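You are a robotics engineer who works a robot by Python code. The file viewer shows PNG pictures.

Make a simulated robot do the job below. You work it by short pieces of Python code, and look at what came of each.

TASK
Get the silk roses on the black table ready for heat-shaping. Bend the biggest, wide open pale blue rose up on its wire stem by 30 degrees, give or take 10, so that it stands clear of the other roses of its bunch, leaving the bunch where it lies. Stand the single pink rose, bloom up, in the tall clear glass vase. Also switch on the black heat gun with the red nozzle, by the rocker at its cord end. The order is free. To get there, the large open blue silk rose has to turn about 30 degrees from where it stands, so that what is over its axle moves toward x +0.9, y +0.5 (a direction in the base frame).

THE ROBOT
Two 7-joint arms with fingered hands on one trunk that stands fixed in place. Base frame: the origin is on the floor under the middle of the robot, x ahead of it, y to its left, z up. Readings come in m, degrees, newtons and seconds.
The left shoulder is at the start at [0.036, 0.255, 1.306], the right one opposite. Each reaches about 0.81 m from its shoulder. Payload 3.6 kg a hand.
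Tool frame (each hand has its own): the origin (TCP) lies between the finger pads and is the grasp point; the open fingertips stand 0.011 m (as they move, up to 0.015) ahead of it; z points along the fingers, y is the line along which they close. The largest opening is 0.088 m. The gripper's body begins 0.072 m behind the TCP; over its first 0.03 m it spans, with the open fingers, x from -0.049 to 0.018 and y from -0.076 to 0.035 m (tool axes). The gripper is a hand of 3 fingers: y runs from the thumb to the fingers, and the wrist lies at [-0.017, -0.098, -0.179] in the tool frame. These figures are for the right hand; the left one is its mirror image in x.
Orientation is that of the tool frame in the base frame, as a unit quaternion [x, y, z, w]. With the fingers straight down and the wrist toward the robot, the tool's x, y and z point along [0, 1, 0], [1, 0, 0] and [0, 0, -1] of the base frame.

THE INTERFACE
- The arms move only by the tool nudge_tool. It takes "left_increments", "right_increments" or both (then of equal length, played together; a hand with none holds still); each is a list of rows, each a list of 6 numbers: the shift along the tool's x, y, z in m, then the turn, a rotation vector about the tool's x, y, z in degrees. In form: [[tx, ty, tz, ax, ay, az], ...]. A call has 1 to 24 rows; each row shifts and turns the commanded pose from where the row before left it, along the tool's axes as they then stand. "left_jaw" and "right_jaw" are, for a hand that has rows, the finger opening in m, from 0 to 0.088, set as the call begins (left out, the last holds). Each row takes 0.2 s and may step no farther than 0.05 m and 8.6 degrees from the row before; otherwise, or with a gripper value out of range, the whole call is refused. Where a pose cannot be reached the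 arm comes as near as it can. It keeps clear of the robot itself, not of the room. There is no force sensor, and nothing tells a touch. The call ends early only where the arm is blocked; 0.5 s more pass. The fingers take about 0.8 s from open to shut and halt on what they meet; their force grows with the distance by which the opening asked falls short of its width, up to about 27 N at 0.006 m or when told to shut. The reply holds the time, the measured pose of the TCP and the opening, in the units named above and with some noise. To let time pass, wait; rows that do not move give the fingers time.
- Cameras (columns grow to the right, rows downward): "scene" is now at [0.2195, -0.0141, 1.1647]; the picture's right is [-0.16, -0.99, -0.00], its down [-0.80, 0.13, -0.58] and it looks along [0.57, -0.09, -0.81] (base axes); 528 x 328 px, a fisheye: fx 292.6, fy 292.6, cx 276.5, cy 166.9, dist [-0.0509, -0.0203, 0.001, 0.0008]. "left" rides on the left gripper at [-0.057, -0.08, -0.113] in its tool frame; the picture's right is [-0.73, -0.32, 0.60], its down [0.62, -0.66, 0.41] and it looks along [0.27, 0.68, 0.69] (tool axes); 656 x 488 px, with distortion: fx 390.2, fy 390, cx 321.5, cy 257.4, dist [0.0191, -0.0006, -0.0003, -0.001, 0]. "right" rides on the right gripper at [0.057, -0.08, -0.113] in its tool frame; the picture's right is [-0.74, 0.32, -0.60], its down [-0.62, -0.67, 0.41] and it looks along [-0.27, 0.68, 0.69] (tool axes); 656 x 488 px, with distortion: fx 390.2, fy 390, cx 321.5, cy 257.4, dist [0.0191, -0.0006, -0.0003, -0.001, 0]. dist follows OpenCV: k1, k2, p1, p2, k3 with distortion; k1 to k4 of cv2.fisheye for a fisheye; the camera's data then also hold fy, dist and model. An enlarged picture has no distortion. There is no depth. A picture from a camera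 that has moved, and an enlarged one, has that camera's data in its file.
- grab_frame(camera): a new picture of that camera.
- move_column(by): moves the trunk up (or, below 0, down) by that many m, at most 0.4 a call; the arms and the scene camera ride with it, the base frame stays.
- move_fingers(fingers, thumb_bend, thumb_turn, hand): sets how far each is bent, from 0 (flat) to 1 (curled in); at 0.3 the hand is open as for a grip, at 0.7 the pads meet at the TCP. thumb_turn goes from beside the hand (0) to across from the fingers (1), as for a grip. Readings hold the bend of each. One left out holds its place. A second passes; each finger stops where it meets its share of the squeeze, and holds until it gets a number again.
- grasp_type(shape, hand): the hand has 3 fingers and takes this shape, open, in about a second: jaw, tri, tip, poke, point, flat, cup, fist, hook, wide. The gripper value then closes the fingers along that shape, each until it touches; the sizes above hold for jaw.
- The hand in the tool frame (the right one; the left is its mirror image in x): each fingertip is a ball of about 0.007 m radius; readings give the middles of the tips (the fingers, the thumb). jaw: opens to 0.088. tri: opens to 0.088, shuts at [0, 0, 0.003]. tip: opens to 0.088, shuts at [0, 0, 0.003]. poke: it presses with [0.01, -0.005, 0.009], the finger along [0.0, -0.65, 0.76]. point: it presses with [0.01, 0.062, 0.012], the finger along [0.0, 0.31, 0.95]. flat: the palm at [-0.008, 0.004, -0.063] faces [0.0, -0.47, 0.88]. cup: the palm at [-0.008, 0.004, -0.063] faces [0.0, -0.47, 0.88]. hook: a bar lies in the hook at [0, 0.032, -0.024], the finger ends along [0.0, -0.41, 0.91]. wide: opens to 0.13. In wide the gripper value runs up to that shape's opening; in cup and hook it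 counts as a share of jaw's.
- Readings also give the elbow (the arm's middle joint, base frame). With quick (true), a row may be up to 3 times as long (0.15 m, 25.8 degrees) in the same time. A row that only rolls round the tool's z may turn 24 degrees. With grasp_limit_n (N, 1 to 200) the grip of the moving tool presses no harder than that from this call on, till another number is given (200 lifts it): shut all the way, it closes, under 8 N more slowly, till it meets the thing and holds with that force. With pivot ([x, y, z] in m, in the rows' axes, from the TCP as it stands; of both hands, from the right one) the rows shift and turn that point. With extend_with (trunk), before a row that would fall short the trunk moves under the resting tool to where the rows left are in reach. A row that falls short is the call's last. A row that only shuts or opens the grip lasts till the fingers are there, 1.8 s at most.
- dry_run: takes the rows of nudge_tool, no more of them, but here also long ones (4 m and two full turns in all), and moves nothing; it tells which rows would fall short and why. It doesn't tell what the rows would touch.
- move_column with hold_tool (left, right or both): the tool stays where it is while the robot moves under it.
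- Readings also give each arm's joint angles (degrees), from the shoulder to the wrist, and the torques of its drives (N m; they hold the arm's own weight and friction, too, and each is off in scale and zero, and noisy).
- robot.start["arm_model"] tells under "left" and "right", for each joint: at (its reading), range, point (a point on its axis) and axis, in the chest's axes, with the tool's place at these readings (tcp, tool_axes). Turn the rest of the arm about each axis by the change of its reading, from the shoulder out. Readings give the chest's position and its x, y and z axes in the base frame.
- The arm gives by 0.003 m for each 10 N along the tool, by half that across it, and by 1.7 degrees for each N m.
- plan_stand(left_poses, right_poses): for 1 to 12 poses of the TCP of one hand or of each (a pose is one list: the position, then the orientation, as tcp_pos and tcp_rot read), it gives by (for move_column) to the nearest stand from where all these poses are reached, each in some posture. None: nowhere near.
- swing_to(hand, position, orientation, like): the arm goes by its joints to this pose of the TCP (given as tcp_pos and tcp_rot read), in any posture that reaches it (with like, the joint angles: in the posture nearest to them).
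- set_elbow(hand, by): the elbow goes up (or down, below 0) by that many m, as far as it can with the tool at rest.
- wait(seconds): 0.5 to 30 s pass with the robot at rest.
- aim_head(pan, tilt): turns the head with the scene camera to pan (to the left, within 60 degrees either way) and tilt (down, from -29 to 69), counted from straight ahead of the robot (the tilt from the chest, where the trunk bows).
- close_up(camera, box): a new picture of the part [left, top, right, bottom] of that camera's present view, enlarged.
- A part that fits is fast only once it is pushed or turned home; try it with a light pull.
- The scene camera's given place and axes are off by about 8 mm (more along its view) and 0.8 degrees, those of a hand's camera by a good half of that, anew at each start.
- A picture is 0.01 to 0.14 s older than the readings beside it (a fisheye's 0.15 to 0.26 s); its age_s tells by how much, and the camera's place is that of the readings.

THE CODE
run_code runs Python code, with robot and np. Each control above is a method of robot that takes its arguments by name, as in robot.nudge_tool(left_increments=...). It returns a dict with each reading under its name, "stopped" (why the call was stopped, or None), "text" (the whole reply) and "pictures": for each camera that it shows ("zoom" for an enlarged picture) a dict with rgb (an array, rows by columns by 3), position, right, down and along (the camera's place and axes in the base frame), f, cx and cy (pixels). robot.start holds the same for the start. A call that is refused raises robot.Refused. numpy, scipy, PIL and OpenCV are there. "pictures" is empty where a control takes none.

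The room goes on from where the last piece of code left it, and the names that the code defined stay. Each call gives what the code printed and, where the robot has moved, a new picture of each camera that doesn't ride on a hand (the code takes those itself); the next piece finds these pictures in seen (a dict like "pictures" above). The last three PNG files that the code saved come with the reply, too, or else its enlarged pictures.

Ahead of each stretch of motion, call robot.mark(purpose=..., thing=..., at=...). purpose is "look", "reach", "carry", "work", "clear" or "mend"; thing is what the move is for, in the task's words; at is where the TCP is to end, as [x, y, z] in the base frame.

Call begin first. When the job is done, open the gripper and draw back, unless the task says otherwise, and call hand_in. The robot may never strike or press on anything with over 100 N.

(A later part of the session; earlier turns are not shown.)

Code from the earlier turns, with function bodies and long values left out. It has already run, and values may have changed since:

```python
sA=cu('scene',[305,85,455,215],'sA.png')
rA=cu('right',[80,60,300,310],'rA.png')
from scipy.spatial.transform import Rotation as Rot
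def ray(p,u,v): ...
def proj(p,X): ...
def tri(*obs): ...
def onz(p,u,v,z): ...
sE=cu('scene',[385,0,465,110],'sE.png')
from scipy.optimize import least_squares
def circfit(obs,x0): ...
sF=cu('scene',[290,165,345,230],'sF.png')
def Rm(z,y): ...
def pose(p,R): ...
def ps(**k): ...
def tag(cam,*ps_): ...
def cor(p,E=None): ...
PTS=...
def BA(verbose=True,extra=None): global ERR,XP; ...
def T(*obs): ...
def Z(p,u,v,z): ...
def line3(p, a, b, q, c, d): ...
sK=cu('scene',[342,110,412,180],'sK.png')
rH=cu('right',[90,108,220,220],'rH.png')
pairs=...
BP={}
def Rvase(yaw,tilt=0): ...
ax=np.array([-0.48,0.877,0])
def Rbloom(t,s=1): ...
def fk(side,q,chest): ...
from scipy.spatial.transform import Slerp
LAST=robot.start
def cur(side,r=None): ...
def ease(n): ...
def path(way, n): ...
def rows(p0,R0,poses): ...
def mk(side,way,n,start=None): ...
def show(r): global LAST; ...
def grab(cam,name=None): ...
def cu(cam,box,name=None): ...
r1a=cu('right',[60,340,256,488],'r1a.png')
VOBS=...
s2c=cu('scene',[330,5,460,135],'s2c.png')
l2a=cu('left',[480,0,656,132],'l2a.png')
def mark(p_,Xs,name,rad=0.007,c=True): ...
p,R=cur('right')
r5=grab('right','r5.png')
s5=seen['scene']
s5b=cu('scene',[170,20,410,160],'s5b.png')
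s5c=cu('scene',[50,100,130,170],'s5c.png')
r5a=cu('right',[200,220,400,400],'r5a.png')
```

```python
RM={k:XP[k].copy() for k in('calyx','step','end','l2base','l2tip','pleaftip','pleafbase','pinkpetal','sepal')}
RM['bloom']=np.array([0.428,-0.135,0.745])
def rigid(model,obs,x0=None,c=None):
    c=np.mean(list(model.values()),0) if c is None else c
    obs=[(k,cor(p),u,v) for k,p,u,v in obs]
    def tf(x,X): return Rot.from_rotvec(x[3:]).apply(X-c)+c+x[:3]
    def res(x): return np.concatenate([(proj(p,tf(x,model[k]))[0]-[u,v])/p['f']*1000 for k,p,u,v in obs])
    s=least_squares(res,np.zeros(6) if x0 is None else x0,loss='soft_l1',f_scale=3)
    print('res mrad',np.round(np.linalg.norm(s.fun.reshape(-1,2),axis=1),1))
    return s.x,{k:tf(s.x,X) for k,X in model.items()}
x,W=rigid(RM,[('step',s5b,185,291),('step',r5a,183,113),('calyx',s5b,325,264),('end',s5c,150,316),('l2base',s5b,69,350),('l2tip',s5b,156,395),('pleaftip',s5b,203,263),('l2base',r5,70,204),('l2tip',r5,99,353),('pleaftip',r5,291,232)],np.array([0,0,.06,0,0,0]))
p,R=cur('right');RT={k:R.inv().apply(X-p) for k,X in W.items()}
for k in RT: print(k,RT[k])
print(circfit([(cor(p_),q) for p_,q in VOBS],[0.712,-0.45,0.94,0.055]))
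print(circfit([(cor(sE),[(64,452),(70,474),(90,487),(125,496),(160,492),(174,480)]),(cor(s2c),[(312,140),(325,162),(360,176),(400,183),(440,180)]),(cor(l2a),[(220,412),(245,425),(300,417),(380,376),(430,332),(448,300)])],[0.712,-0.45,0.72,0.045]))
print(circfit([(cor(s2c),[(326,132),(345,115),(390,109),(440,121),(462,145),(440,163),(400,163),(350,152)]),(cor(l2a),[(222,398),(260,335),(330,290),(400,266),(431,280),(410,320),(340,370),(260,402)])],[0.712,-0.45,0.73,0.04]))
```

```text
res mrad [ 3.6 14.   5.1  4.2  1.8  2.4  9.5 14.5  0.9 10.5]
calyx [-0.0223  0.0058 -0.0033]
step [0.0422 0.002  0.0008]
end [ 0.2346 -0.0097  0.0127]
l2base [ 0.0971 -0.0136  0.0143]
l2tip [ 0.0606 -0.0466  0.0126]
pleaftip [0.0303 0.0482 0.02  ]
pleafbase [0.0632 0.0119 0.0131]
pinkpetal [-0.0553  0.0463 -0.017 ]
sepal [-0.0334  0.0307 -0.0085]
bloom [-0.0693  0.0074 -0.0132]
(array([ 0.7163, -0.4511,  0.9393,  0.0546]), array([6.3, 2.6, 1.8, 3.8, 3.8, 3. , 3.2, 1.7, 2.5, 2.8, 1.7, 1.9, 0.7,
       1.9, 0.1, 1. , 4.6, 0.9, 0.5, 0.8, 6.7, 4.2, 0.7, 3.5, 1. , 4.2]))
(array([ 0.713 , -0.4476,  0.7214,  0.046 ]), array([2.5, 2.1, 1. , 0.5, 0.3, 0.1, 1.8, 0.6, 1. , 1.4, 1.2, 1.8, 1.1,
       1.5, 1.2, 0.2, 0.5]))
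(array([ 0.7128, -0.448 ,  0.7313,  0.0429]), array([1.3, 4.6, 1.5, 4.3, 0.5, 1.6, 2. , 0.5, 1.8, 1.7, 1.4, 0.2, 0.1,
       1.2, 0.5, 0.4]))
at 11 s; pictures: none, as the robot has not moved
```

```python
V=np.array([0.714,-0.449,0.0])
sd=RT['end']-RT['calyx'];sd/=np.linalg.norm(sd)
def Rstem(yaw,lean):
    R0=Rvase(yaw,lean);want=R0.apply([1,0,0]);have=R0.apply(sd)
    c=np.cross(have,want);return Rot.from_rotvec(c/np.linalg.norm(c)*np.arcsin(np.linalg.norm(c)))*R0
def vase_pose(yaw,lean,endpos):
    R=Rstem(yaw,lean);return np.array(endpos)-R.apply(RT['end']),R
p0,R0=cur('right')
for yaw in (-30,-40,-50):
    d=np.array([np.cos(np.radians(yaw)),np.sin(np.radians(yaw)),0])
    pA,RA=vase_pose(yaw,0,V+[0,0,0.972]);pB,RB=vase_pose(yaw,10,V-0.027*d+[0,0,0.736])
    S=Slerp([0,1],Rot.concatenate([R0,RA]))
    way=[([0.47,-0.15,0.94],S(0.2)),([0.575,-0.30,1.125],S(0.66)),(pA,RA)]
    PP=path([(p0,R0)]+[(np.array(a),b) for a,b in way],22)
    Rr=mk('right',way,22)
    print(yaw,pA,pB,robot.dry_run(right_increments=Rr+rows(pA,RA,[(pB,RB)]))['text'])
    if yaw==-40:
        for p,R in PP: print(p,'end',p+R.apply(RT['end']),'bloom',p+R.apply(RT['bloom']))
```

```text
right max step 0.0397 6.84
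-30 [ 0.7134 -0.4538  1.2071] [ 0.7253 -0.4607  0.9672] every row is in reach
right fingertips at the last pose, as now bent (base frame): [[0.726, -0.459, 0.956], [0.729, -0.462, 0.975], [0.724, -0.464, 0.966]]
right max step 0.0405 6.65
-40 [ 0.7126 -0.4536  1.2071] [ 0.7231 -0.4625  0.9672] every row is in reach
right fingertips at the last pose, as now bent (base frame): [[0.725, -0.461, 0.956], [0.727, -0.465, 0.975], [0.722, -0.466, 0.966]]
[ 0.434  -0.0735  0.8055] end [0.4219 0.1606 0.7868] bloom [ 0.442  -0.1424  0.8206]
[ 0.437  -0.0815  0.8214] end [0.4221 0.1518 0.7959] bloom [ 0.4457 -0.1498  0.8385]
[ 0.4412 -0.0916  0.8409] end [0.4229 0.1404 0.8069] bloom [ 0.4506 -0.159   0.8606]
[ 0.4466 -0.1037  0.8634] end [0.4246 0.1263 0.8194] bloom [ 0.4569 -0.1701  0.886 ]
[ 0.4533 -0.1178  0.8882] end [0.4275 0.1094 0.8329] bloom [ 0.4645 -0.1828  0.9142]
[ 0.4614 -0.1337  0.9147] end [0.4317 0.0896 0.8471] bloom [ 0.4734 -0.197   0.9443]
[ 0.4707 -0.1514  0.9421] end [0.4372 0.0668 0.8609] bloom [ 0.4835 -0.2125  0.9756]
[ 0.4818 -0.1706  0.9708] end [0.4435 0.0379 0.8692] bloom [ 0.4955 -0.228   1.0102]
[ 0.4949 -0.1913  1.001 ] end [0.453  0.0052 0.8788] bloom [ 0.509  -0.2442  1.0461]
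[ 0.5098 -0.2132  1.0313] end [ 0.4657 -0.031   0.8891] bloom [ 0.5238 -0.2609  1.0818]
[ 0.5262 -0.2359  1.0605] end [ 0.4815 -0.0703  0.8996] bloom [ 0.5397 -0.278   1.116 ]
[ 0.5437 -0.2594  1.0874] end [ 0.5002 -0.1119  0.9094] bloom [ 0.5562 -0.2953  1.1473]
[ 0.5619 -0.2831  1.1109] end [ 0.5211 -0.1551  0.9179] bloom [ 0.5729 -0.3127  1.1744]
[ 0.5804 -0.3069  1.1302] end [ 0.5435 -0.1982  0.925 ] bloom [ 0.5897 -0.3303  1.1965]
[ 0.5998 -0.3305  1.1471] end [ 0.5674 -0.2392  0.9328] bloom [ 0.6072 -0.3485  1.2153]
[ 0.6197 -0.3536  1.162 ] end [ 0.5924 -0.2791  0.9406] bloom [ 0.6251 -0.3664  1.2315]
[ 0.6394 -0.3757  1.1747] end [ 0.6176 -0.3172  0.9479] bloom [ 0.6427 -0.3836  1.2451]
[ 0.6582 -0.3963  1.1852] end [ 0.6421 -0.3524  0.9547] bloom [ 0.6595 -0.3997  1.256 ]
[ 0.6756 -0.4148  1.1935] end [ 0.6648 -0.3839  0.9606] bloom [ 0.675  -0.4144  1.2644]
[ 0.6908 -0.4309  1.1998] end [ 0.6849 -0.411   0.9655] bloom [ 0.6885 -0.4272  1.2705]
[ 0.7033 -0.444   1.2042] end [ 0.7016 -0.433   0.9693] bloom [ 0.6996 -0.4377  1.2748]
[ 0.7126 -0.4536  1.2071] end [ 0.714 -0.449  0.972] bloom [ 0.7078 -0.4454  1.2774]
right max step 0.0405 6.4
-50 [ 0.7118 -0.4533  1.2071] [ 0.7207 -0.4638  0.9672] every row is in reach
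right fingertips at the last pose, as now bent (base frame): [[0.723, -0.463, 0.956], [0.725, -0.467, 0.975], [0.719, -0.468, 0.965]]
at 11 s; pictures: scene
```

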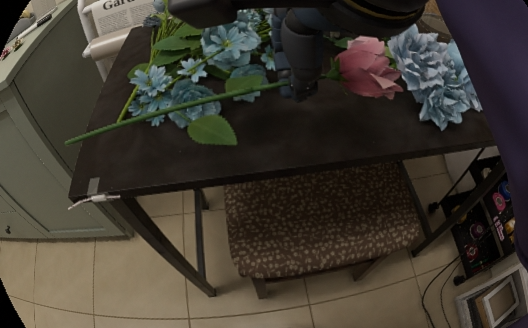

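```python
yaw=-40;d=np.array([np.cos(np.radians(yaw)),np.sin(np.radians(yaw)),0])
pA,RA=vase_pose(yaw,0,V+[0,0,0.978]);S=Slerp([0,1],Rot.concatenate([R0,RA]))
Rr=mk('right',[([0.47,-0.15,0.94],S(0.2)),([0.575,-0.30,1.135],S(0.66)),(pA,RA)],22)
robot.mark(purpose='carry',thing='single pink rose',at=[0.723,-0.4625,0.967])
show(robot.nudge_tool(right_increments=Rr))
print(LAST['right_fingertips'],LAST['right_bend'])
r=show(robot.aim_head(pan=-36,tilt=8));print(r['head pan, tilt'])
r6=grab('right','r6.png');l6=grab('left','l6.png')
```

```text
right max step 0.041 6.53
t 18.8 stopped None
left [0.4511, 0.1705, 0.9822] [0.867, 0.456, 0.081, 0.183] w 0.0877 q [46.9, 56.9, -27.3, 144.2, 52.3, -67.8, 34.6] elb [0.215, 0.5083, 0.971] tq [6.94, 5.31, 3.79, 0.56, -0.25, 0.63, 0.02]
right [0.713, -0.4565, 1.2102] [0.27, 0.678, -0.215, 0.649] w 0.0 q [121.4, 62.4, -95.1, 88.6, 33.4, -33.3, -22.5] elb [0.247, -0.5202, 1.1599] tq [13.28, -3.35, 6.19, -0.04, -0.55, 0.26, 0.05]
chest [0.0721, -0.0, 1.1043] [0.9837, 0.0001, -0.1796]
[[0.0101, 0.0018, 0.0003], [-0.0094, 0.0013, 0.0007], [0.0005, -0.0022, 0.0012]] [0.73, 0.73, 1.0]
t 20.3 stopped None
left [0.4511, 0.1704, 0.9821] [0.867, 0.456, 0.081, 0.183] w 0.0877 q [46.9, 56.9, -27.3, 144.2, 52.3, -67.8, 34.6] elb [0.215, 0.5083, 0.971] tq [6.93, 5.62, 3.78, 0.43, -0.26, 0.63, 0.03]
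right [0.7123, -0.4566, 1.2111] [0.271, 0.678, -0.214, 0.649] w 0.0 q [121.4, 62.4, -95.0, 88.7, 33.5, -33.4, -22.5] elb [0.247, -0.5202, 1.1599] tq [12.79, -2.96, 5.97, -0.36, -0.47, 0.33, 0.03]
chest [0.0721, -0.0001, 1.1043] [0.9837, 0.0001, -0.1796]
[-35.9, 8.2]
at 20 s; pictures: scene, r6.png, l6.png
```

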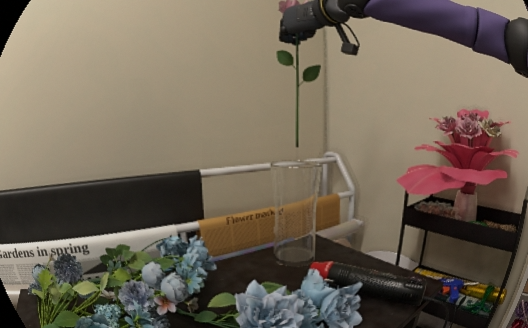

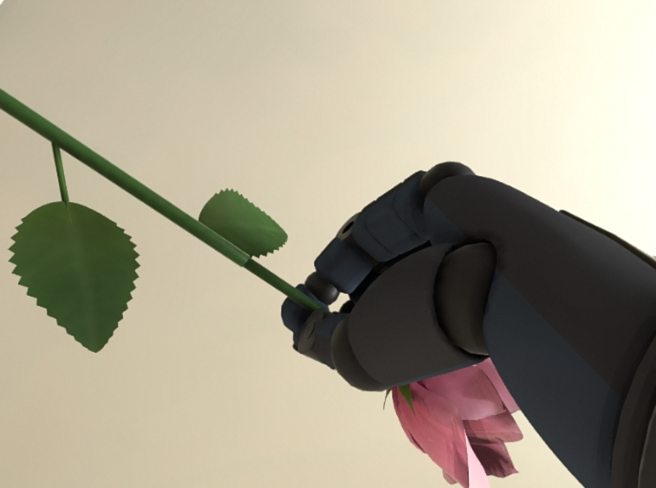

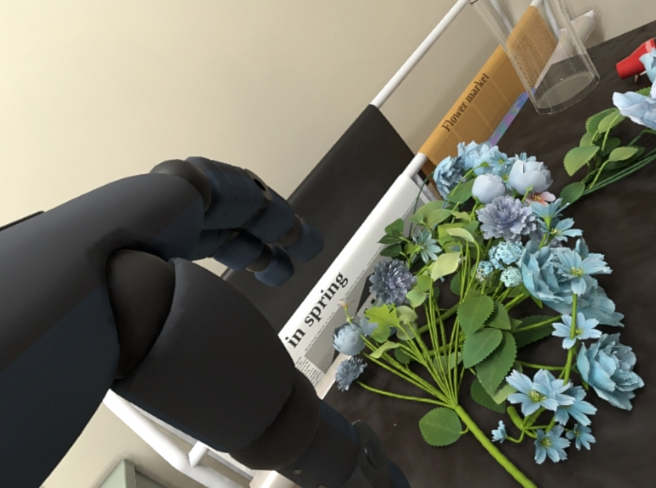

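```python
s6=seen['scene'];s6['cam']='scene'
s6a=cu('scene',[215,20,385,190],'s6a.png')
p,R=cur('right');Wn={k:p+R.apply(X) for k,X in RT.items()}
th=np.linspace(0,2*np.pi,13)[:-1]
rim=[V+[0.0546*np.cos(t),0.0546*np.sin(t),0.939] for t in th]
mark(s6a,[Wn[k] for k in('end','l2tip','pleaftip','step')]+rim,'m1.png',rad=0.002)
l6a=cu('left',[540,70,656,220],'l6a.png')
s6b=cu('scene',[290,240,440,328],'s6b.png')
print(Wn['end'])
```

```text
[ 0.7132 -0.4511  0.976 ]
at 20 s; pictures: m1.png, l6a.png, s6b.png
```

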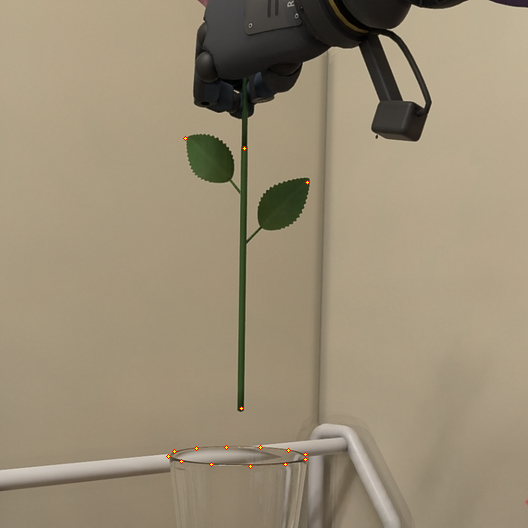

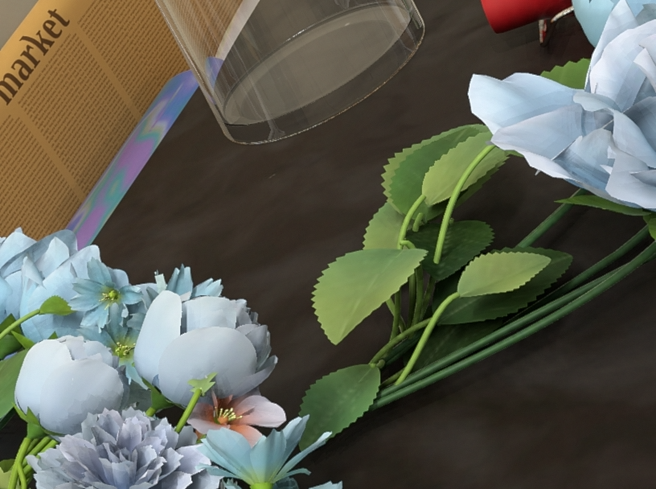

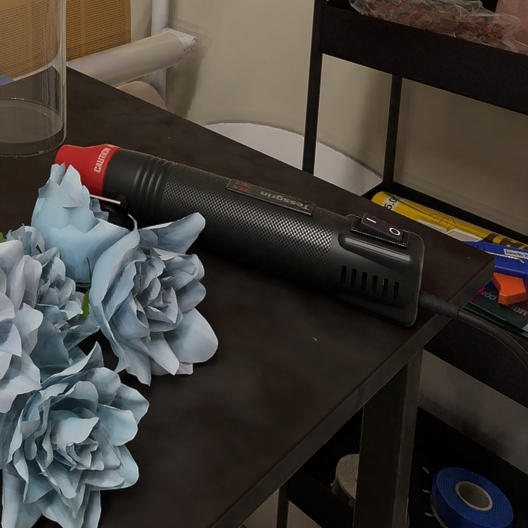

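```python
l=np.array([-d[1],d[0],0])
pB,RB=vase_pose(yaw,6,V-0.024*d+0.004*l+[0,0,0.7355])
pM,RMid=vase_pose(yaw,2,V-0.008*d+0.005*l+[0,0,0.85])
for k in('l2tip','pleaftip','step'):
    X=pB+RB.apply(RT[k]);print(k,X,np.linalg.norm((X-V)[:2]))
print(pB)
Rr=mk('right',[(pM,RMid),(pB,RB)],14)
t=robot.dry_run(right_increments=Rr)['text'];print(t)
if 'every row' in t:
    robot.mark(purpose='carry',thing='single pink rose',at=pB.tolist())
    show(robot.nudge_tool(right_increments=Rr))
    s7a=cu('scene',[210,100,390,280],'s7a.png');l7a=cu('left',[480,0,656,132],'l7a.png');r7=grab('right','r7.png')
```

```text
l2tip [ 0.6895 -0.485   0.9046] 0.04354171512208683
pleaftip [ 0.7593 -0.4223  0.9389] 0.05255005212051693
step [ 0.7138 -0.4434  0.9276] 0.005562601460964955
[ 0.7156 -0.4509  0.9692]
right max step 0.0228 0.76
every row is in reach
right fingertips at the last pose, as now bent (base frame): [[0.716, -0.449, 0.96], [0.718, -0.452, 0.98], [0.714, -0.454, 0.97]]
t 23.6 stopped None
left [0.4511, 0.1705, 0.9821] [0.867, 0.456, 0.081, 0.183] w 0.0877 q [46.8, 56.9, -27.3, 144.1, 52.2, -67.7, 34.5] elb [0.2175, 0.5083, 0.9749] tq [6.99, 5.79, 3.81, 0.63, -0.25, 0.64, 0.02]
right [0.7149, -0.4531, 0.9691] [0.282, 0.709, -0.205, 0.614] w 0.0 q [85.9, 63.1, -87.1, 90.5, -12.2, -30.8, 18.2] elb [0.2508, -0.521, 1.0632] tq [13.21, 2.12, 5.95, 0.98, -0.39, -0.19, -0.04]
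chest [0.072, -0.0, 1.1046] [0.9838, 0.0001, -0.1794]
at 24 s; pictures: scene, s7a.png, l7a.png, r7.png
```

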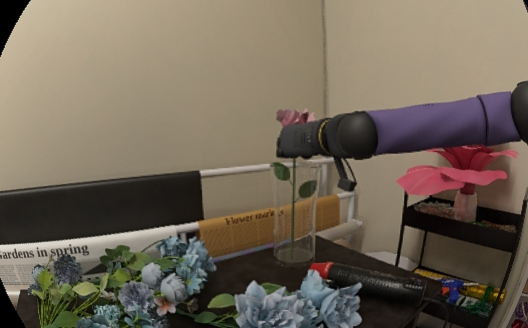

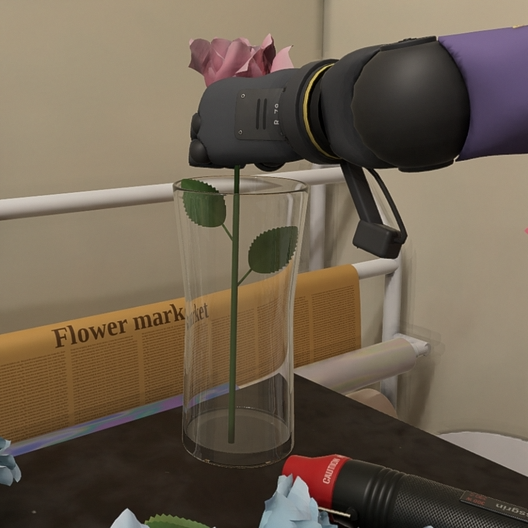

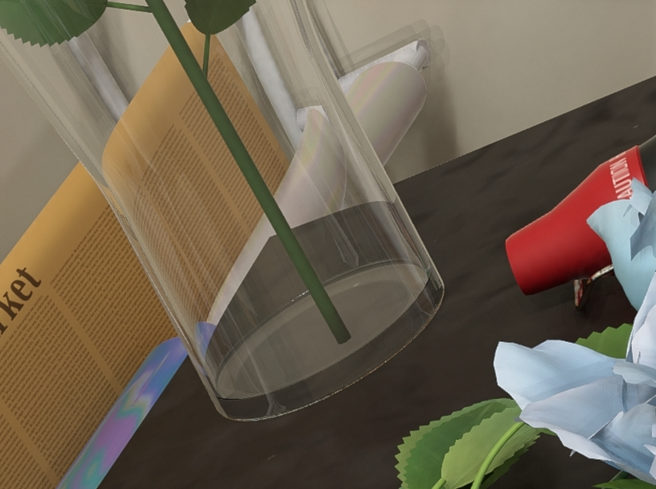

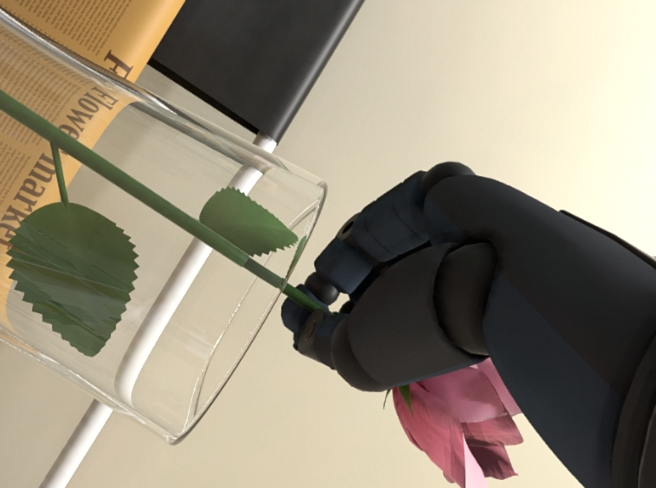

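```python
print(T((s7a,231,442),(l7a,344,340)))
p,R=cur('right');print(p+R.apply(RT['end']))
robot.mark(purpose='clear',thing='single pink rose',at=(p+R.apply([0,0,-0.1])).tolist())
show(robot.nudge_tool(right_increments=[[0.002,0,0,0,0,0],[0,0,0,0,0,0],[0,0,0,0,0,0],[0,0,0,0,0,0]],right_jaw=0.06))
s8a=cu('scene',[210,100,390,280],'s8a.png');r8=grab('right','r8.png')
```

```text
(array([ 0.6935, -0.4251,  0.7358]), [0.0001, 0.0001])
[ 0.6975 -0.4338  0.7354]
t 24.9 stopped None
left [0.4511, 0.1704, 0.9821] [0.867, 0.456, 0.081, 0.183] w 0.0877 q [46.8, 56.9, -27.3, 144.1, 52.2, -67.7, 34.5] elb [0.2175, 0.5083, 0.9749] tq [6.96, 5.5, 3.86, 0.59, -0.25, 0.63, 0.02]
right [0.7137, -0.4517, 0.9669] [0.282, 0.709, -0.205, 0.614] w 0.0583 q [85.6, 63.2, -87.0, 90.6, -12.5, -30.9, 18.3] elb [0.2508, -0.521, 1.0632] tq [13.09, 1.98, 6.12, 0.85, -0.46, -0.17, 0.01]
chest [0.072, -0.0, 1.1046] [0.9838, 0.0001, -0.1793]
at 25 s; pictures: scene, s8a.png, r8.png
```

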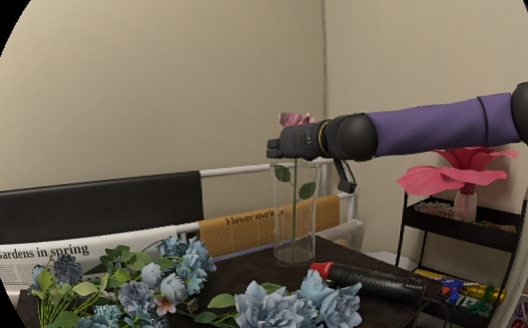

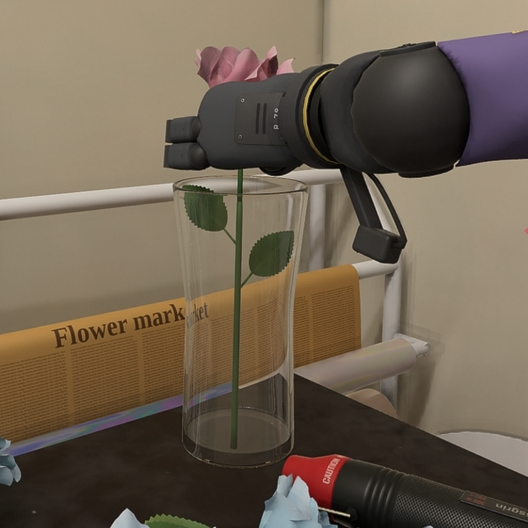

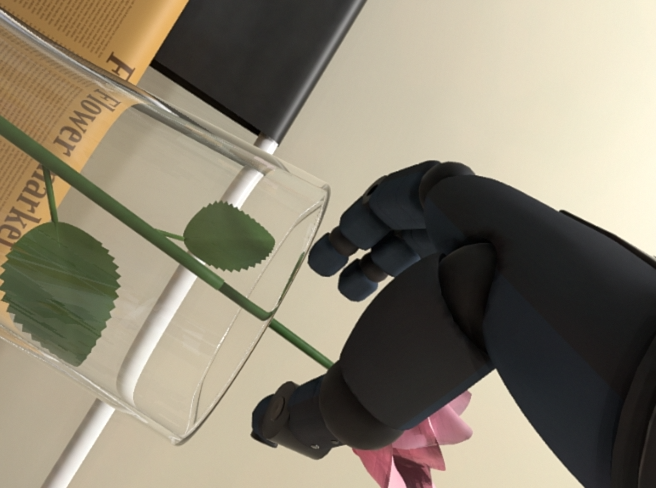

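```python
for k,(a,b) in pairs.items():
    X,e=T((sK,*a),(rH,*b));BP[k]=X
P=np.array([BP[k] for k in ('A','B','C','D2','E2','F','G')]);c=P.mean(0);u,s,vt=np.linalg.svd(P-c);nb=vt[2]*np.sign(vt[2][2])
e1=np.cross(nb,[0,1,0]);e1/=np.linalg.norm(e1);e2=np.cross(nb,e1)
f=least_squares(lambda x:np.linalg.norm(P-(c+x[0]*e1+x[1]*e2),axis=1)-x[2],[0,0,.05]);CB=c+f.x[0]*e1+f.x[1]*e2
print('bloom',CB,nb,f.x[2],(P-CB)@nb)
print('rose4 top',T((sK,412,161),(rH,617,357)),T((sK,370,171),(rH,563,375)),T((sK,462,222),(rA,428,280)))
print('leaves',T((sK,358,92),(rA,469,272)),T((sK,345,205),(rA,398,266)))
J=XP['junction'].copy()
def Rgrip(yawy):
    a=np.radians(yawy);h=np.array([np.cos(a),np.sin(a),0]);y=h-np.array([0,0,1])*(h@nb)/nb[2];return Rm(-nb,y)
Rg=Rgrip(-48);print(Rg.as_matrix().T)
Gb=CB-0.012*nb
pre=Gb+0.085*nb
p0,R0=cur('right');back=p0+R0.apply([-0.004,0,-0.085])
S=Slerp([0,1],Rot.concatenate([R0,Rg]))
way=[(back,S(0.03)),([0.53,-0.30,0.955],S(0.55)),(pre,Rg)]
Rr=mk('right',way,24)
for p,R in path([(p0,R0)]+[(np.array(a),b) for a,b in way],24)[::2]: print(p,'cam',p+R.apply([0.057,-0.08,-0.113]),'wr',p+R.apply([-0.017,-0.098,-0.179]))
def about(p,R,h,a,deg):
    Q=Rot.from_rotvec(np.array(a)*np.radians(deg));return h+Q.apply(p-h),Q*R
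print(robot.dry_run(right_increments=Rr)['text'])
print(robot.dry_run(right_increments=rows(p0,R0,way[:1]+[(np.array(way[1][0]),way[1][1]),(pre,Rg),(Gb,Rg),about(Gb,Rg,J,ax,15),about(Gb,Rg,J,ax,33)]))['text'])
```

```text
bloom [ 0.4946 -0.2315  0.7899] [-0.5116 -0.0108  0.8591] 0.053430140167801406 [ 0.004  -0.0043  0.0042 -0.0045 -0.0006 -0.0039  0.0051]
rose4 top (array([ 0.5137, -0.2902,  0.8021]), [0.0022, 0.0022]) (array([ 0.5145, -0.2831,  0.7911]), [0.0073, 0.0073]) (array([ 0.5175, -0.3137,  0.7858]), [0.0089, 0.0089])
leaves (array([ 0.6009, -0.3348,  0.7402]), [0.0009, 0.0009]) (array([ 0.5402, -0.2969,  0.7622]), [0.0029, 0.0029])
[[ 0.5911  0.7213  0.3611]
 [ 0.6236 -0.6926  0.3626]
 [ 0.5116  0.0108 -0.8591]]
right max step 0.0233 7.01
[ 0.7026 -0.4424  0.9706] cam [ 0.5604 -0.4217  0.9284] wr [ 0.5055 -0.4048  1.0112]
[ 0.6704 -0.4153  0.981 ] cam [ 0.5286 -0.3918  0.939 ] wr [ 0.4735 -0.3764  1.022 ]
[ 0.6388 -0.389   0.9845] cam [ 0.4984 -0.3568  0.9435] wr [ 0.4431 -0.3462  1.027 ]
[ 0.6101 -0.3657  0.9822] cam [ 0.474  -0.3151  0.9458] wr [ 0.4174 -0.315   1.0292]
[ 0.5836 -0.3444  0.9769] cam [ 0.4538 -0.2749  0.9496] wr [ 0.3947 -0.2862  1.0304]
[ 0.5596 -0.3251  0.9687] cam [ 0.4381 -0.2387  0.9552] wr [ 0.3753 -0.261   1.0309]
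[ 0.5371 -0.3062  0.9584] cam [ 0.4251 -0.2069  0.9627] wr [ 0.3577 -0.2386  1.0307]
[ 0.5151 -0.2867  0.9449] cam [ 0.413  -0.1799  0.9689] wr [ 0.3406 -0.2185  1.0275]
[ 0.4958 -0.2693  0.9236] cam [ 0.4029 -0.1603  0.9674] wr [ 0.3255 -0.2028  1.0159]
[ 0.4799 -0.2545  0.8992] cam [ 0.3949 -0.1477  0.9606] wr [ 0.313  -0.1916  0.9996]
[ 0.4679 -0.2429  0.8762] cam [ 0.3888 -0.1408  0.9519] wr [ 0.3033 -0.1842  0.983 ]
[ 0.4598 -0.2349  0.8586] cam [ 0.3846 -0.1377  0.9441] wr [ 0.2966 -0.1798  0.9694]
every row is in reach
right fingertips at the last pose, as now bent (base frame): [[0.488, -0.25, 0.869], [0.477, -0.265, 0.861], [0.436, -0.205, 0.838]]
every row is in reach
right fingertips at the last pose, as now bent (base frame): [[0.582, -0.221, 0.859], [0.57, -0.236, 0.862], [0.518, -0.183, 0.847]]
at 25 s; pictures: scene
```

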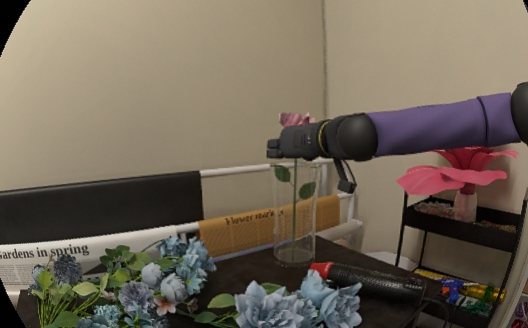

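```python
Rg=Rgrip(-42);Gb=CB-0.012*nb;pre=Gb+0.085*nb
S=Slerp([0,1],Rot.concatenate([R0,Rg]))
way=[(back,S(0.03)),([0.53,-0.30,0.955],S(0.55)),(pre,Rg)]
PP=path([(p0,R0)]+[(np.array(a),b) for a,b in way],24);Rr=rows(p0,R0,PP)
t=robot.dry_run(right_increments=Rr)['text'];print(t)
if 'every row' in t:
    robot.mark(purpose='reach',thing='big pale blue rose',at=Gb.tolist())
    show(robot.nudge_tool(right_increments=Rr))
    s9a=cu('scene',[210,100,390,280],'s9a.png')
    show(robot.grasp_type(shape='wide',hand='right'));print(LAST['right_fingertips'],LAST['right_bend'])
    robot.mark(purpose='look',thing='big pale blue rose',at=pre.tolist())
    show(robot.aim_head(pan=-42,tilt=22))
    r9=grab('right','r9.png');l9=grab('left','l9.png')
```

```text
every row is in reach
right fingertips at the last pose, as now bent (base frame): [[0.49, -0.246, 0.87], [0.479, -0.262, 0.863], [0.433, -0.208, 0.837]]
t 30.1 stopped None
left [0.4511, 0.1709, 0.9819] [0.867, 0.456, 0.081, 0.183] w 0.0877 q [46.7, 56.8, -27.4, 144.0, 52.1, -67.6, 34.4] elb [0.2156, 0.5087, 0.9744] tq [7.17, 5.6, 3.91, 0.49, -0.25, 0.64, 0.04]
right [0.4572, -0.231, 0.854] [0.865, 0.426, 0.243, 0.108] w 0.061 q [50.1, 48.7, -73.8, 141.9, -13.1, -110.8, 110.8] elb [0.2407, -0.472, 0.9378] tq [8.34, 3.52, 3.86, 4.01, -0.86, 0.07, 0.06]
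chest [0.0721, 0.0008, 1.1055] [0.984, 0.0, -0.1784]
t 31.0 stopped None
left [0.4511, 0.1709, 0.9821] [0.867, 0.456, 0.081, 0.183] w 0.0877 q [46.7, 56.8, -27.4, 144.0, 52.1, -67.6, 34.4] elb [0.2156, 0.5087, 0.9744] tq [6.87, 5.75, 3.68, 0.46, -0.26, 0.63, 0.01]
right [0.4572, -0.2321, 0.8554] [0.865, 0.426, 0.243, 0.108] w 0.128 q [50.2, 48.9, -73.7, 142.0, -13.1, -110.7, 110.8] elb [0.2405, -0.4726, 0.9364] tq [8.65, 3.26, 3.71, 3.66, -0.82, 0.01, 0.02]
chest [0.072, 0.0008, 1.1055] [0.984, 0.0, -0.1784]
[[0.0099, 0.0708, -0.0099], [-0.0098, 0.0704, -0.0101], [-0.0006, -0.0699, -0.0124]] [0.16, 0.0, 1.0]
t 32.1 stopped None
left [0.4511, 0.1709, 0.9821] [0.867, 0.456, 0.081, 0.183] w 0.0877 q [46.7, 56.8, -27.4, 144.0, 52.1, -67.6, 34.4] elb [0.2156, 0.5087, 0.9744] tq [6.87, 5.64, 3.86, 0.55, -0.26, 0.64, 0.01]
right [0.4572, -0.2321, 0.8554] [0.865, 0.426, 0.243, 0.108] w 0.1298 q [50.2, 48.8, -73.7, 142.0, -13.0, -110.7, 110.8] elb [0.2405, -0.4726, 0.9364] tq [8.34, 2.96, 3.61, 3.7, -0.79, -0.01, 0.01]
chest [0.072, 0.0007, 1.1055] [0.984, 0.0, -0.1784]
at 32 s; pictures: scene, s9a.png, r9.png, l9.png
```

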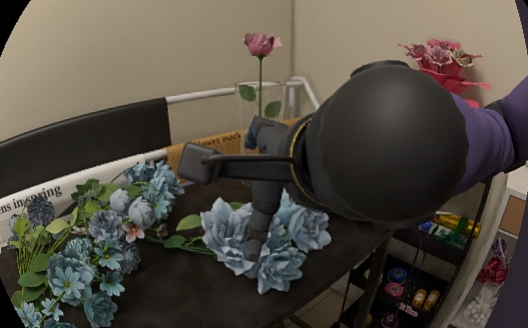

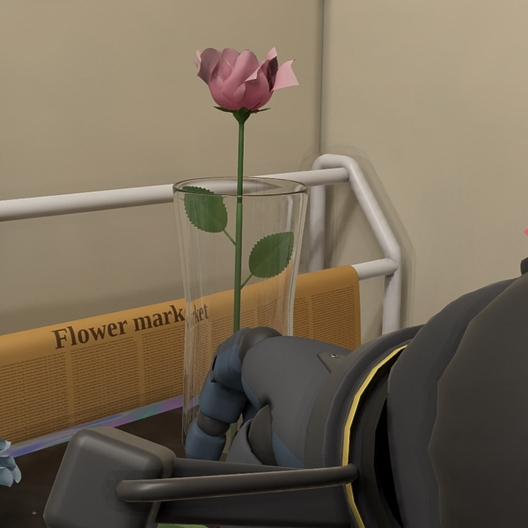

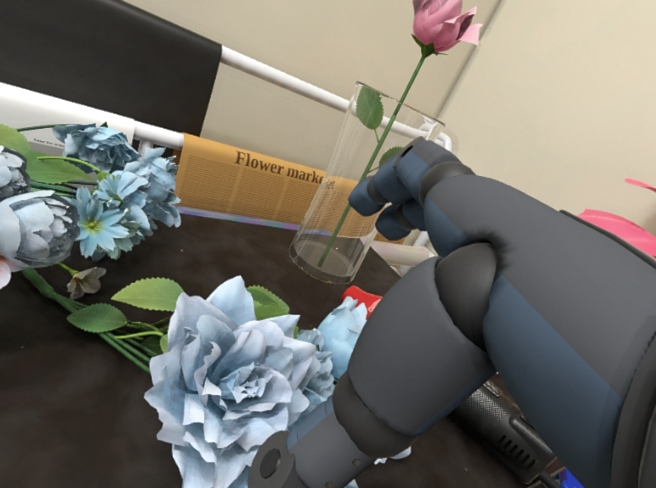

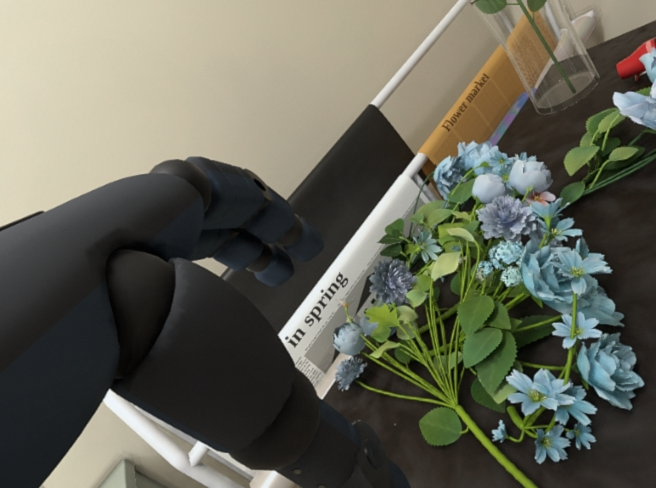

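```python
s10=seen['scene'];s10['cam']='scene'
s10a=cu('scene',[140,150,340,300],'s10a.png');r9a=cu('right',[10,240,340,488],'r9a.png');l9a=cu('left',[560,80,656,215],'l9a.png')
print(LAST['right_fingertips'])
```

```text
[[0.0101, 0.0722, -0.0112], [-0.0096, 0.0724, -0.0115], [-0.0003, -0.0722, -0.0123]]
at 32 s; pictures: s10a.png, r9a.png, l9a.png
```

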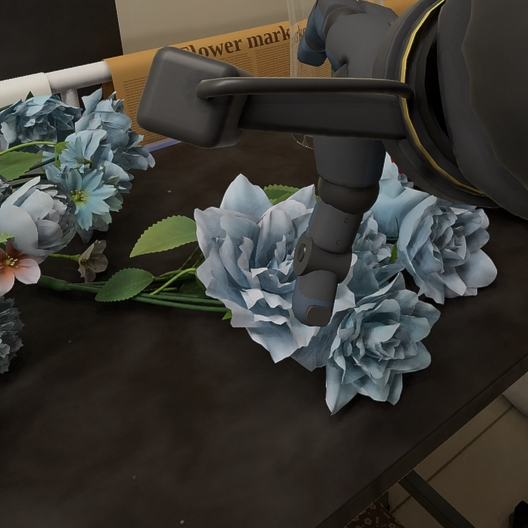

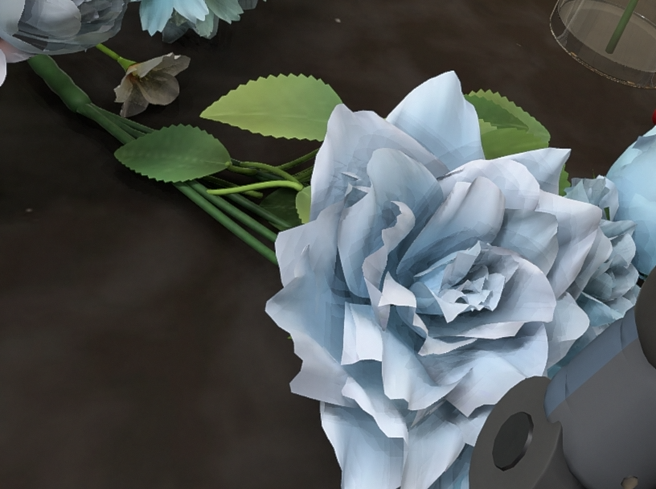

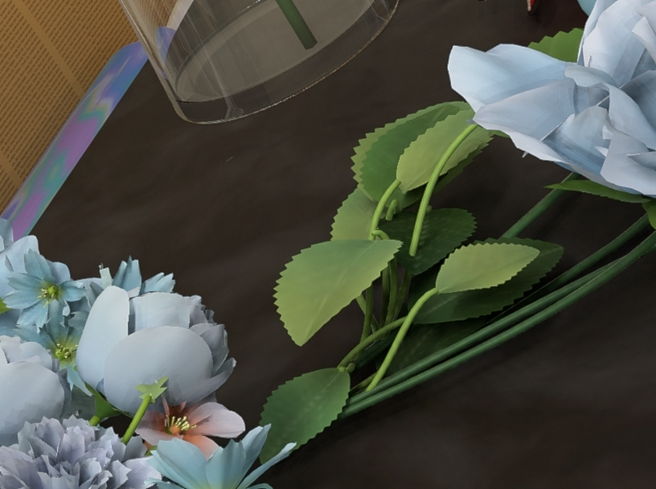

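```python
PTS['petalA']+=[(r9a,342,104),(s10a,195,208)];PTS['petalB']+=[(r9a,453,71),(s10a,241,174),(l9a,453,46)];PTS['petalC']+=[(r9a,571,149),(s10a,315,186)]
PTS['petalF']+=[(s10a,275,363)]
PTS['petalE']=[(sK,43,265),(r9a,279,232)];PTS['petalE2']=[(sK,46,328),(r9a,265,305),(s10a,196,272)];PTS['petalE3']=[(sK,68,393),(r9a,290,388),(s10a,232,325)]
PTS['bc']=[(sK,203,341),(rH,263,261),(r9a,447,322)]
PTS['bin1']=[(sK,138,329),(r9a,379,305)]
PTS['bin2']=[(sK,111,377),(r9a,342,365)]
PTS['speck1']+=[(r9a,29,210)];PTS['speck2']+=[(r9a,337,20),(s10a,169,190)]
PTS['junction']+=[(r9a,82,106)];PTS['leaftip']+=[(r9a,200,116),(l9a,300,346),(s10a,130,256)];PTS['sleaftip']+=[(r9a,114,154),(s10a,95,299)]
PTS['stalkroot']+=[(r9a,207,193),(l9a,370,390)];PTS['leafstalk']+=[(r9a,302,188),(l9a,437,290)]
PTS['I']+=[(s6b,371,221)];PTS['O']+=[(s6b,394,232)]
PTS['r2tip']=[(sA,185,402),(s2c,265,470),(s10a,331,415),(rA,143,314)]
PTS['sepal2']=[(sF,201,388),(r1a,334,411)]
BA()
for k in('petalA','petalB','petalC','petalE','petalE2','petalE3','petalF','bc','bin1','bin2'): print(k,Rg.inv().apply(XP[k]-Gb))
for k in('D2','G','H','F2'): print(k,Rg.inv().apply(BP[k]-Gb))
tips=[Gb+Rg.apply(t) for t in([0.01,0.072,-0.011],[-0.01,0.072,-0.011],[0,-0.072,-0.012],[0.01,0.055,0],[-0.01,0.055,0],[0,-0.055,0])]
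print(np.array(tips))
mark(r9a,tips,'m1.png');mark(sK,tips,'m2.png');mark(rH,tips,'m3.png')
```

```text
scene [ 0.006   0.0054 -0.0006] [-0.0951  0.1706  0.0301]
left [ 0.0025 -0.002   0.0044] [ 0.149   0.0946 -0.252 ]
right [ 0.0005  0.0033 -0.0075] [-0.075  -0.0967 -0.38  ]
speck1 [ 0.589  -0.1443  0.7172] [np.float64(1.3), np.float64(0.1), np.float64(0.9), np.float64(1.7), np.float64(1.2), np.float64(1.2)]
speck2 [ 0.7173 -0.2714  0.7172] [np.float64(1.1), np.float64(0.5), np.float64(0.5), np.float64(1.2), np.float64(0.8)]
leaftip [ 0.5866 -0.1863  0.759 ] [np.float64(0.8), np.float64(0.5), np.float64(1.3), np.float64(1.6), np.float64(0.3), np.float64(0.5), np.float64(1.4), np.float64(1.1)]
sleaftip [ 0.6047 -0.1669  0.7263] [np.float64(0.4), np.float64(1.2), np.float64(1.0), np.float64(0.6), np.float64(0.6), np.float64(0.9)]
cosmos [ 0.6291 -0.1748  0.7876] [np.float64(1.9), np.float64(0.3), np.float64(1.9), np.float64(0.5)]
peach [ 0.5867 -0.1239  0.7854] [np.float64(0.9), np.float64(0.3), np.float64(1.0), np.float64(0.8)]
pinkpetal [ 0.4655 -0.1271  0.7513] [np.float64(1.6), np.float64(0.5), np.float64(1.0), np.float64(1.3), np.float64(0.6)]
sepal [ 0.4518 -0.1041  0.7422] [np.float64(1.6), np.float64(0.1), np.float64(0.6), np.float64(0.4)]
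calyx [ 0.4281 -0.0916  0.7349] [np.float64(0.4), np.float64(1.1), np.float64(0.9), np.float64(0.3)]
pleaftip [ 0.4754 -0.0408  0.7169] [np.float64(1.3), np.float64(1.4), np.float64(0.4), np.float64(0.6), np.float64(1.9)]
pleafbase [ 0.4403 -0.0061  0.7208] [np.float64(0.6), np.float64(1.6), np.float64(0.9), np.float64(1.9)]
I [ 0.4288 -0.4901  0.7682] [np.float64(1.2), np.float64(0.8), np.float64(3.2)]
O [ 0.4177 -0.4941  0.7655] [np.float64(0.4), np.float64(1.7), np.float64(3.3)]
wire1 [ 0.5903 -0.4083  0.7387] [np.float64(1.1), np.float64(0.9)]
junction [ 0.6312 -0.1577  0.7263] [np.float64(0.7), np.float64(0.5), np.float64(0.7)]
petalA [ 0.5274 -0.2051  0.8125] [np.float64(0.8), np.float64(1.3), np.float64(1.1), np.float64(1.6), np.float64(1.1)]
petalB [ 0.5439 -0.2432  0.8138] [np.float64(1.9), np.float64(2.5), np.float64(0.4), np.float64(1.2), np.float64(2.6), np.float64(1.7)]
bcentre [ 0.4784 -0.2328  0.794 ] [np.float64(3.3), np.float64(1.7)]
leafstalk [ 0.561  -0.2161  0.7497] [np.float64(1.5), np.float64(1.9), np.float64(0.8), np.float64(0.2), np.float64(1.0)]
stalkroot [ 0.5788 -0.1925  0.7321] [np.float64(0.9), np.float64(2.2), np.float64(1.2), np.float64(0.7), np.float64(1.2), np.float64(1.2)]
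sepal2 [ 0.4041 -0.1036  0.7433] [np.float64(0.2), np.float64(0.1)]
petalC [ 0.5154 -0.2758  0.8064] [np.float64(0.1), np.float64(0.2), np.float64(0.8), np.float64(0.8), np.float64(3.8)]
petalF [ 0.4526 -0.2026  0.7604] [np.float64(0.6), np.float64(0.7), np.float64(1.3), np.float64(1.5)]
step [ 0.4282 -0.0267  0.7321] [np.float64(2.2), np.float64(1.9), np.float64(0.6)]
l2base [0.4167 0.0293 0.7189] [np.float64(0.1), np.float64(0.1), np.float64(0.5)]
l2tip [ 0.3819 -0.0053  0.7165] [np.float64(0.9), np.float64(1.4), np.float64(1.2)]
end [0.4279 0.1658 0.724 ] [np.float64(0.6), np.float64(0.5)]
speck3 [0.4173 0.1787 0.7173] [np.float64(1.1), np.float64(1.0)]
speck4 [0.404  0.1291 0.7171] [np.float64(2.8), np.float64(3.4)]
speck5 [0.4744 0.194  0.7173] [np.float64(0.8), np.float64(0.9)]
cornerFL [0.3994 0.1948 0.7174] [np.float64(0.6), np.float64(0.6)]
cornerBR [ 0.8022 -0.6059  0.7137] [np.float64(0.4), np.float64(3.6), np.float64(2.6)]
petalE [ 0.4974 -0.1877  0.7986] [np.float64(0.1), np.float64(0.0)]
petalE2 [ 0.4579 -0.173   0.8244] [np.float64(11.3), np.float64(2.5), np.float64(7.8)]
petalE3 [ 0.4698 -0.1896  0.7794] [np.float64(0.5), np.float64(0.5), np.float64(0.7)]
bc [ 0.473  -0.2244  0.7895] [np.float64(1.1), np.float64(0.1), np.float64(0.5)]
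bin1 [ 0.4716 -0.2037  0.8013] [np.float64(0.8), np.float64(0.3)]
bin2 [ 0.4657 -0.197   0.7906] [np.float64(0.8), np.float64(0.3)]
r2tip [ 0.4339 -0.2215  0.7272] [np.float64(0.4), np.float64(0.5), np.float64(1.2), np.float64(0.1)]
petalA [ 0.0452  0.0152 -0.0143]
petalB [ 0.0242  0.0503 -0.0075]
petalC [-0.0188  0.0479 -0.0161]
petalE [ 0.0388 -0.0214 -0.0176]
petalE2 [ 0.038  -0.0471 -0.0598]
petalE3 [ 0.0167 -0.0467 -0.0152]
petalF [-0.0087 -0.0581 -0.0079]
bc [-0.0058 -0.0191 -0.0227]
bin1 [ 0.0136 -0.0282 -0.0332]
bin2 [ 0.0123 -0.0405 -0.027 ]
D2 [-0.0438  0.035  -0.0075]
G [-0.042  -0.0263 -0.0171]
H [-0.0418 -0.0009 -0.0228]
F2 [-0.0157 -0.0533 -0.012 ]
[[ 0.5494 -0.2677  0.8209]
 [ 0.539  -0.2835  0.8145]
 [ 0.4455 -0.1873  0.7612]
 [ 0.5435 -0.2572  0.8047]
 [ 0.533  -0.273   0.7983]
 [ 0.4632 -0.1976  0.7577]]
at 32 s; pictures: m1.png, m2.png, m3.png
```

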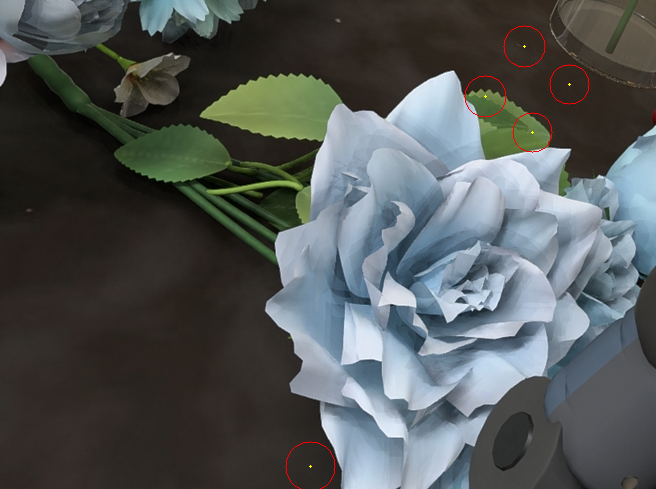

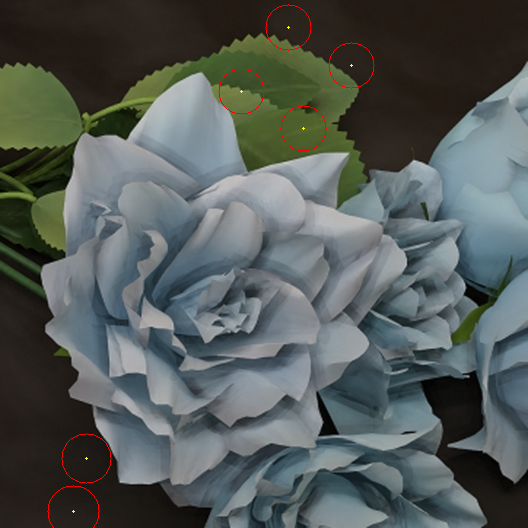

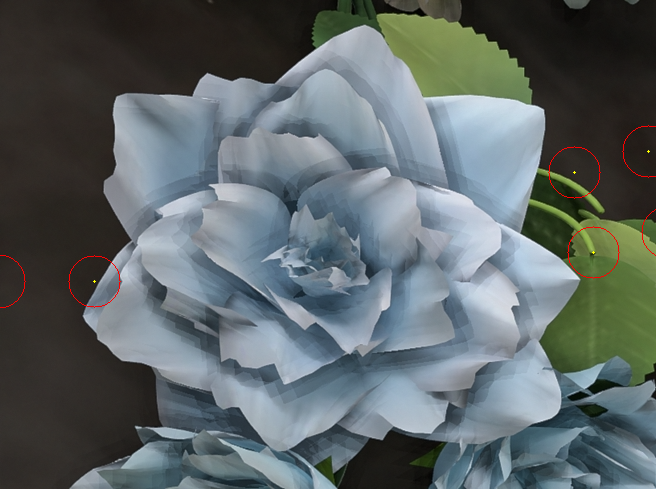

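```python
del PTS['petalE2'];BA(False)
Gb2=Gb+Rg.apply([-0.001,-0.004,-0.001])
Rr=mk('right',[(Gb2,Rg)],6)
t=robot.dry_run(right_increments=Rr)['text'];print(t)
if 'every row' in t:
    robot.mark(purpose='reach',thing='big pale blue rose',at=Gb2.tolist())
    show(robot.nudge_tool(right_increments=Rr))
    r11=grab('right','r11.png');s11a=cu('scene',[140,150,340,300],'s11a.png');l11a=cu('left',[560,80,656,215],'l11a.png')
```

```text
right max step 0.0186 0.12
every row is in reach
right fingertips at the last pose, as now bent (base frame): [[0.546, -0.266, 0.819], [0.536, -0.282, 0.813], [0.442, -0.185, 0.76]]
t 34.5 stopped None
left [0.451, 0.171, 0.982] [0.867, 0.456, 0.081, 0.183] w 0.0877 q [46.8, 56.8, -27.4, 144.1, 52.3, -67.7, 34.5] elb [0.2163, 0.5084, 0.9715] tq [7.05, 5.64, 3.85, 0.46, -0.24, 0.63, -0.02]
right [0.4969, -0.2306, 0.7792] [0.865, 0.427, 0.237, 0.111] w 0.1298 q [46.9, 45.8, -76.6, 125.3, -17.2, -97.6, 116.1] elb [0.2355, -0.4608, 0.9158] tq [8.62, 3.76, 4.36, 3.62, -0.76, 0.0, 0.03]
chest [0.0716, 0.0001, 1.1057] [0.9838, 0.0, -0.179]
at 35 s; pictures: scene, r11.png, s11a.png, l11a.png
```

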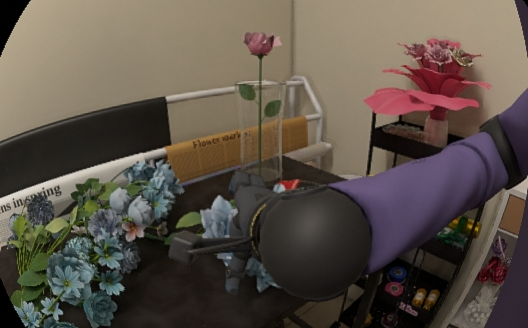

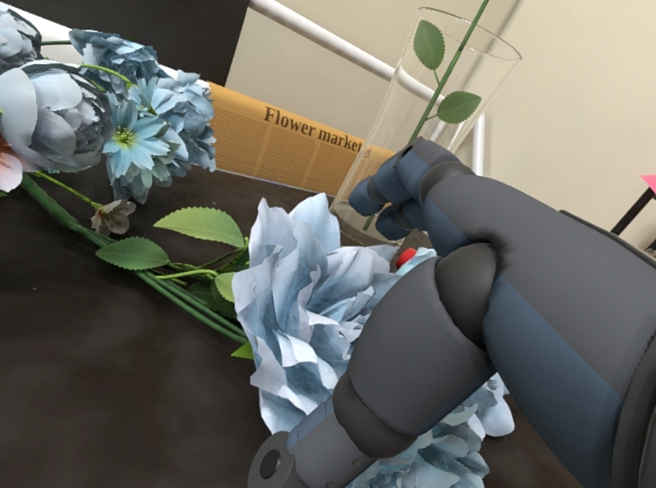

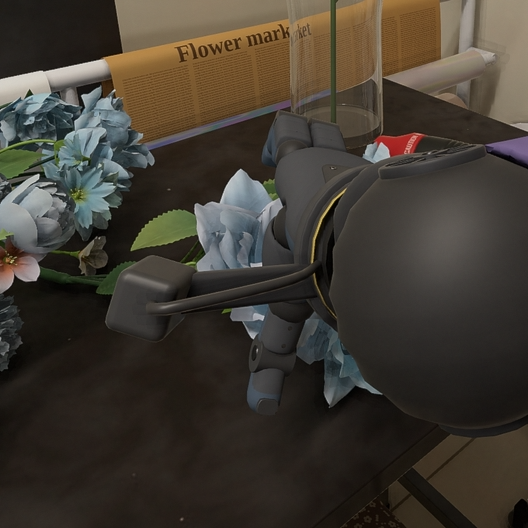

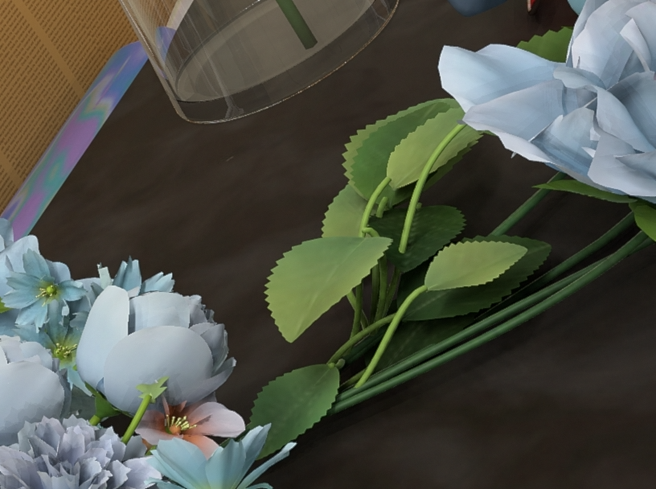

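```python
robot.mark(purpose='reach',thing='big pale blue rose',at=Gb2.tolist())
show(robot.nudge_tool(right_increments=[[0,0,0,0,0,0]],right_jaw=0.0,grasp_limit_n=6))
print(LAST['text'][-600:]);print(LAST['right_fingertips'],LAST['right_bend'])
r12=grab('right','r12.png');s12a=cu('scene',[140,150,340,300],'s12a.png');l12a=cu('left',[560,80,656,215],'l12a.png')
```

```text
t 35.7 stopped None
left [0.451, 0.1709, 0.9821] [0.867, 0.456, 0.081, 0.183] w 0.0877 q [46.8, 56.8, -27.4, 144.1, 52.3, -67.7, 34.5] elb [0.2163, 0.5084, 0.9715] tq [6.77, 5.62, 3.74, 0.4, -0.25, 0.65, 0.01]
right [0.497, -0.231, 0.7795] [0.865, 0.427, 0.237, 0.111] w 0.1176 q [47.0, 45.9, -76.6, 125.3, -17.2, -97.6, 116.0] elb [0.2351, -0.4574, 0.9163] tq [9.05, 3.46, 3.61, 3.73, -0.6, 0.02, 0.02]
chest [0.0715, 0.0001, 1.1058] [0.9839, 0.0, -0.179]
ght_width: 0.1176
right_shape: wide
right_bend: [0.24, 0.0, 1.0]
right_fingertips: [[0.0103, 0.061, -0.0026], [-0.0097, 0.0616, -0.0023], [-0.0003, -0.0722, -0.0123]]
right_joint angles: [47.0, 45.9, -76.6, 125.3, -17.2, -97.6, 116.0]
right_joint torques: [9.05, 3.46, 3.61, 3.73, -0.6, 0.02, 0.02]
right_elbow: [0.2351, -0.4574, 0.9163]
right joints allow a turn about the tool's z of: [70.0, -130.0]
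trunk travel left (down, up): [-0.249, 0.509]
chest position: [0.0715, 0.0001, 1.1058]
chest axes: [[0.9839, 0.0, -0.179], [0.0, 1.0, -0.0002], [0.179, 0.0001, 0.9839]]
head pan, tilt: [-41.9, 22.1]
[[0.0103, 0.061, -0.0026], [-0.0097, 0.0616, -0.0023], [-0.0003, -0.0722, -0.0123]] [0.24, 0.0, 1.0]
at 36 s; pictures: scene, r12.png, s12a.png, l12a.png
```

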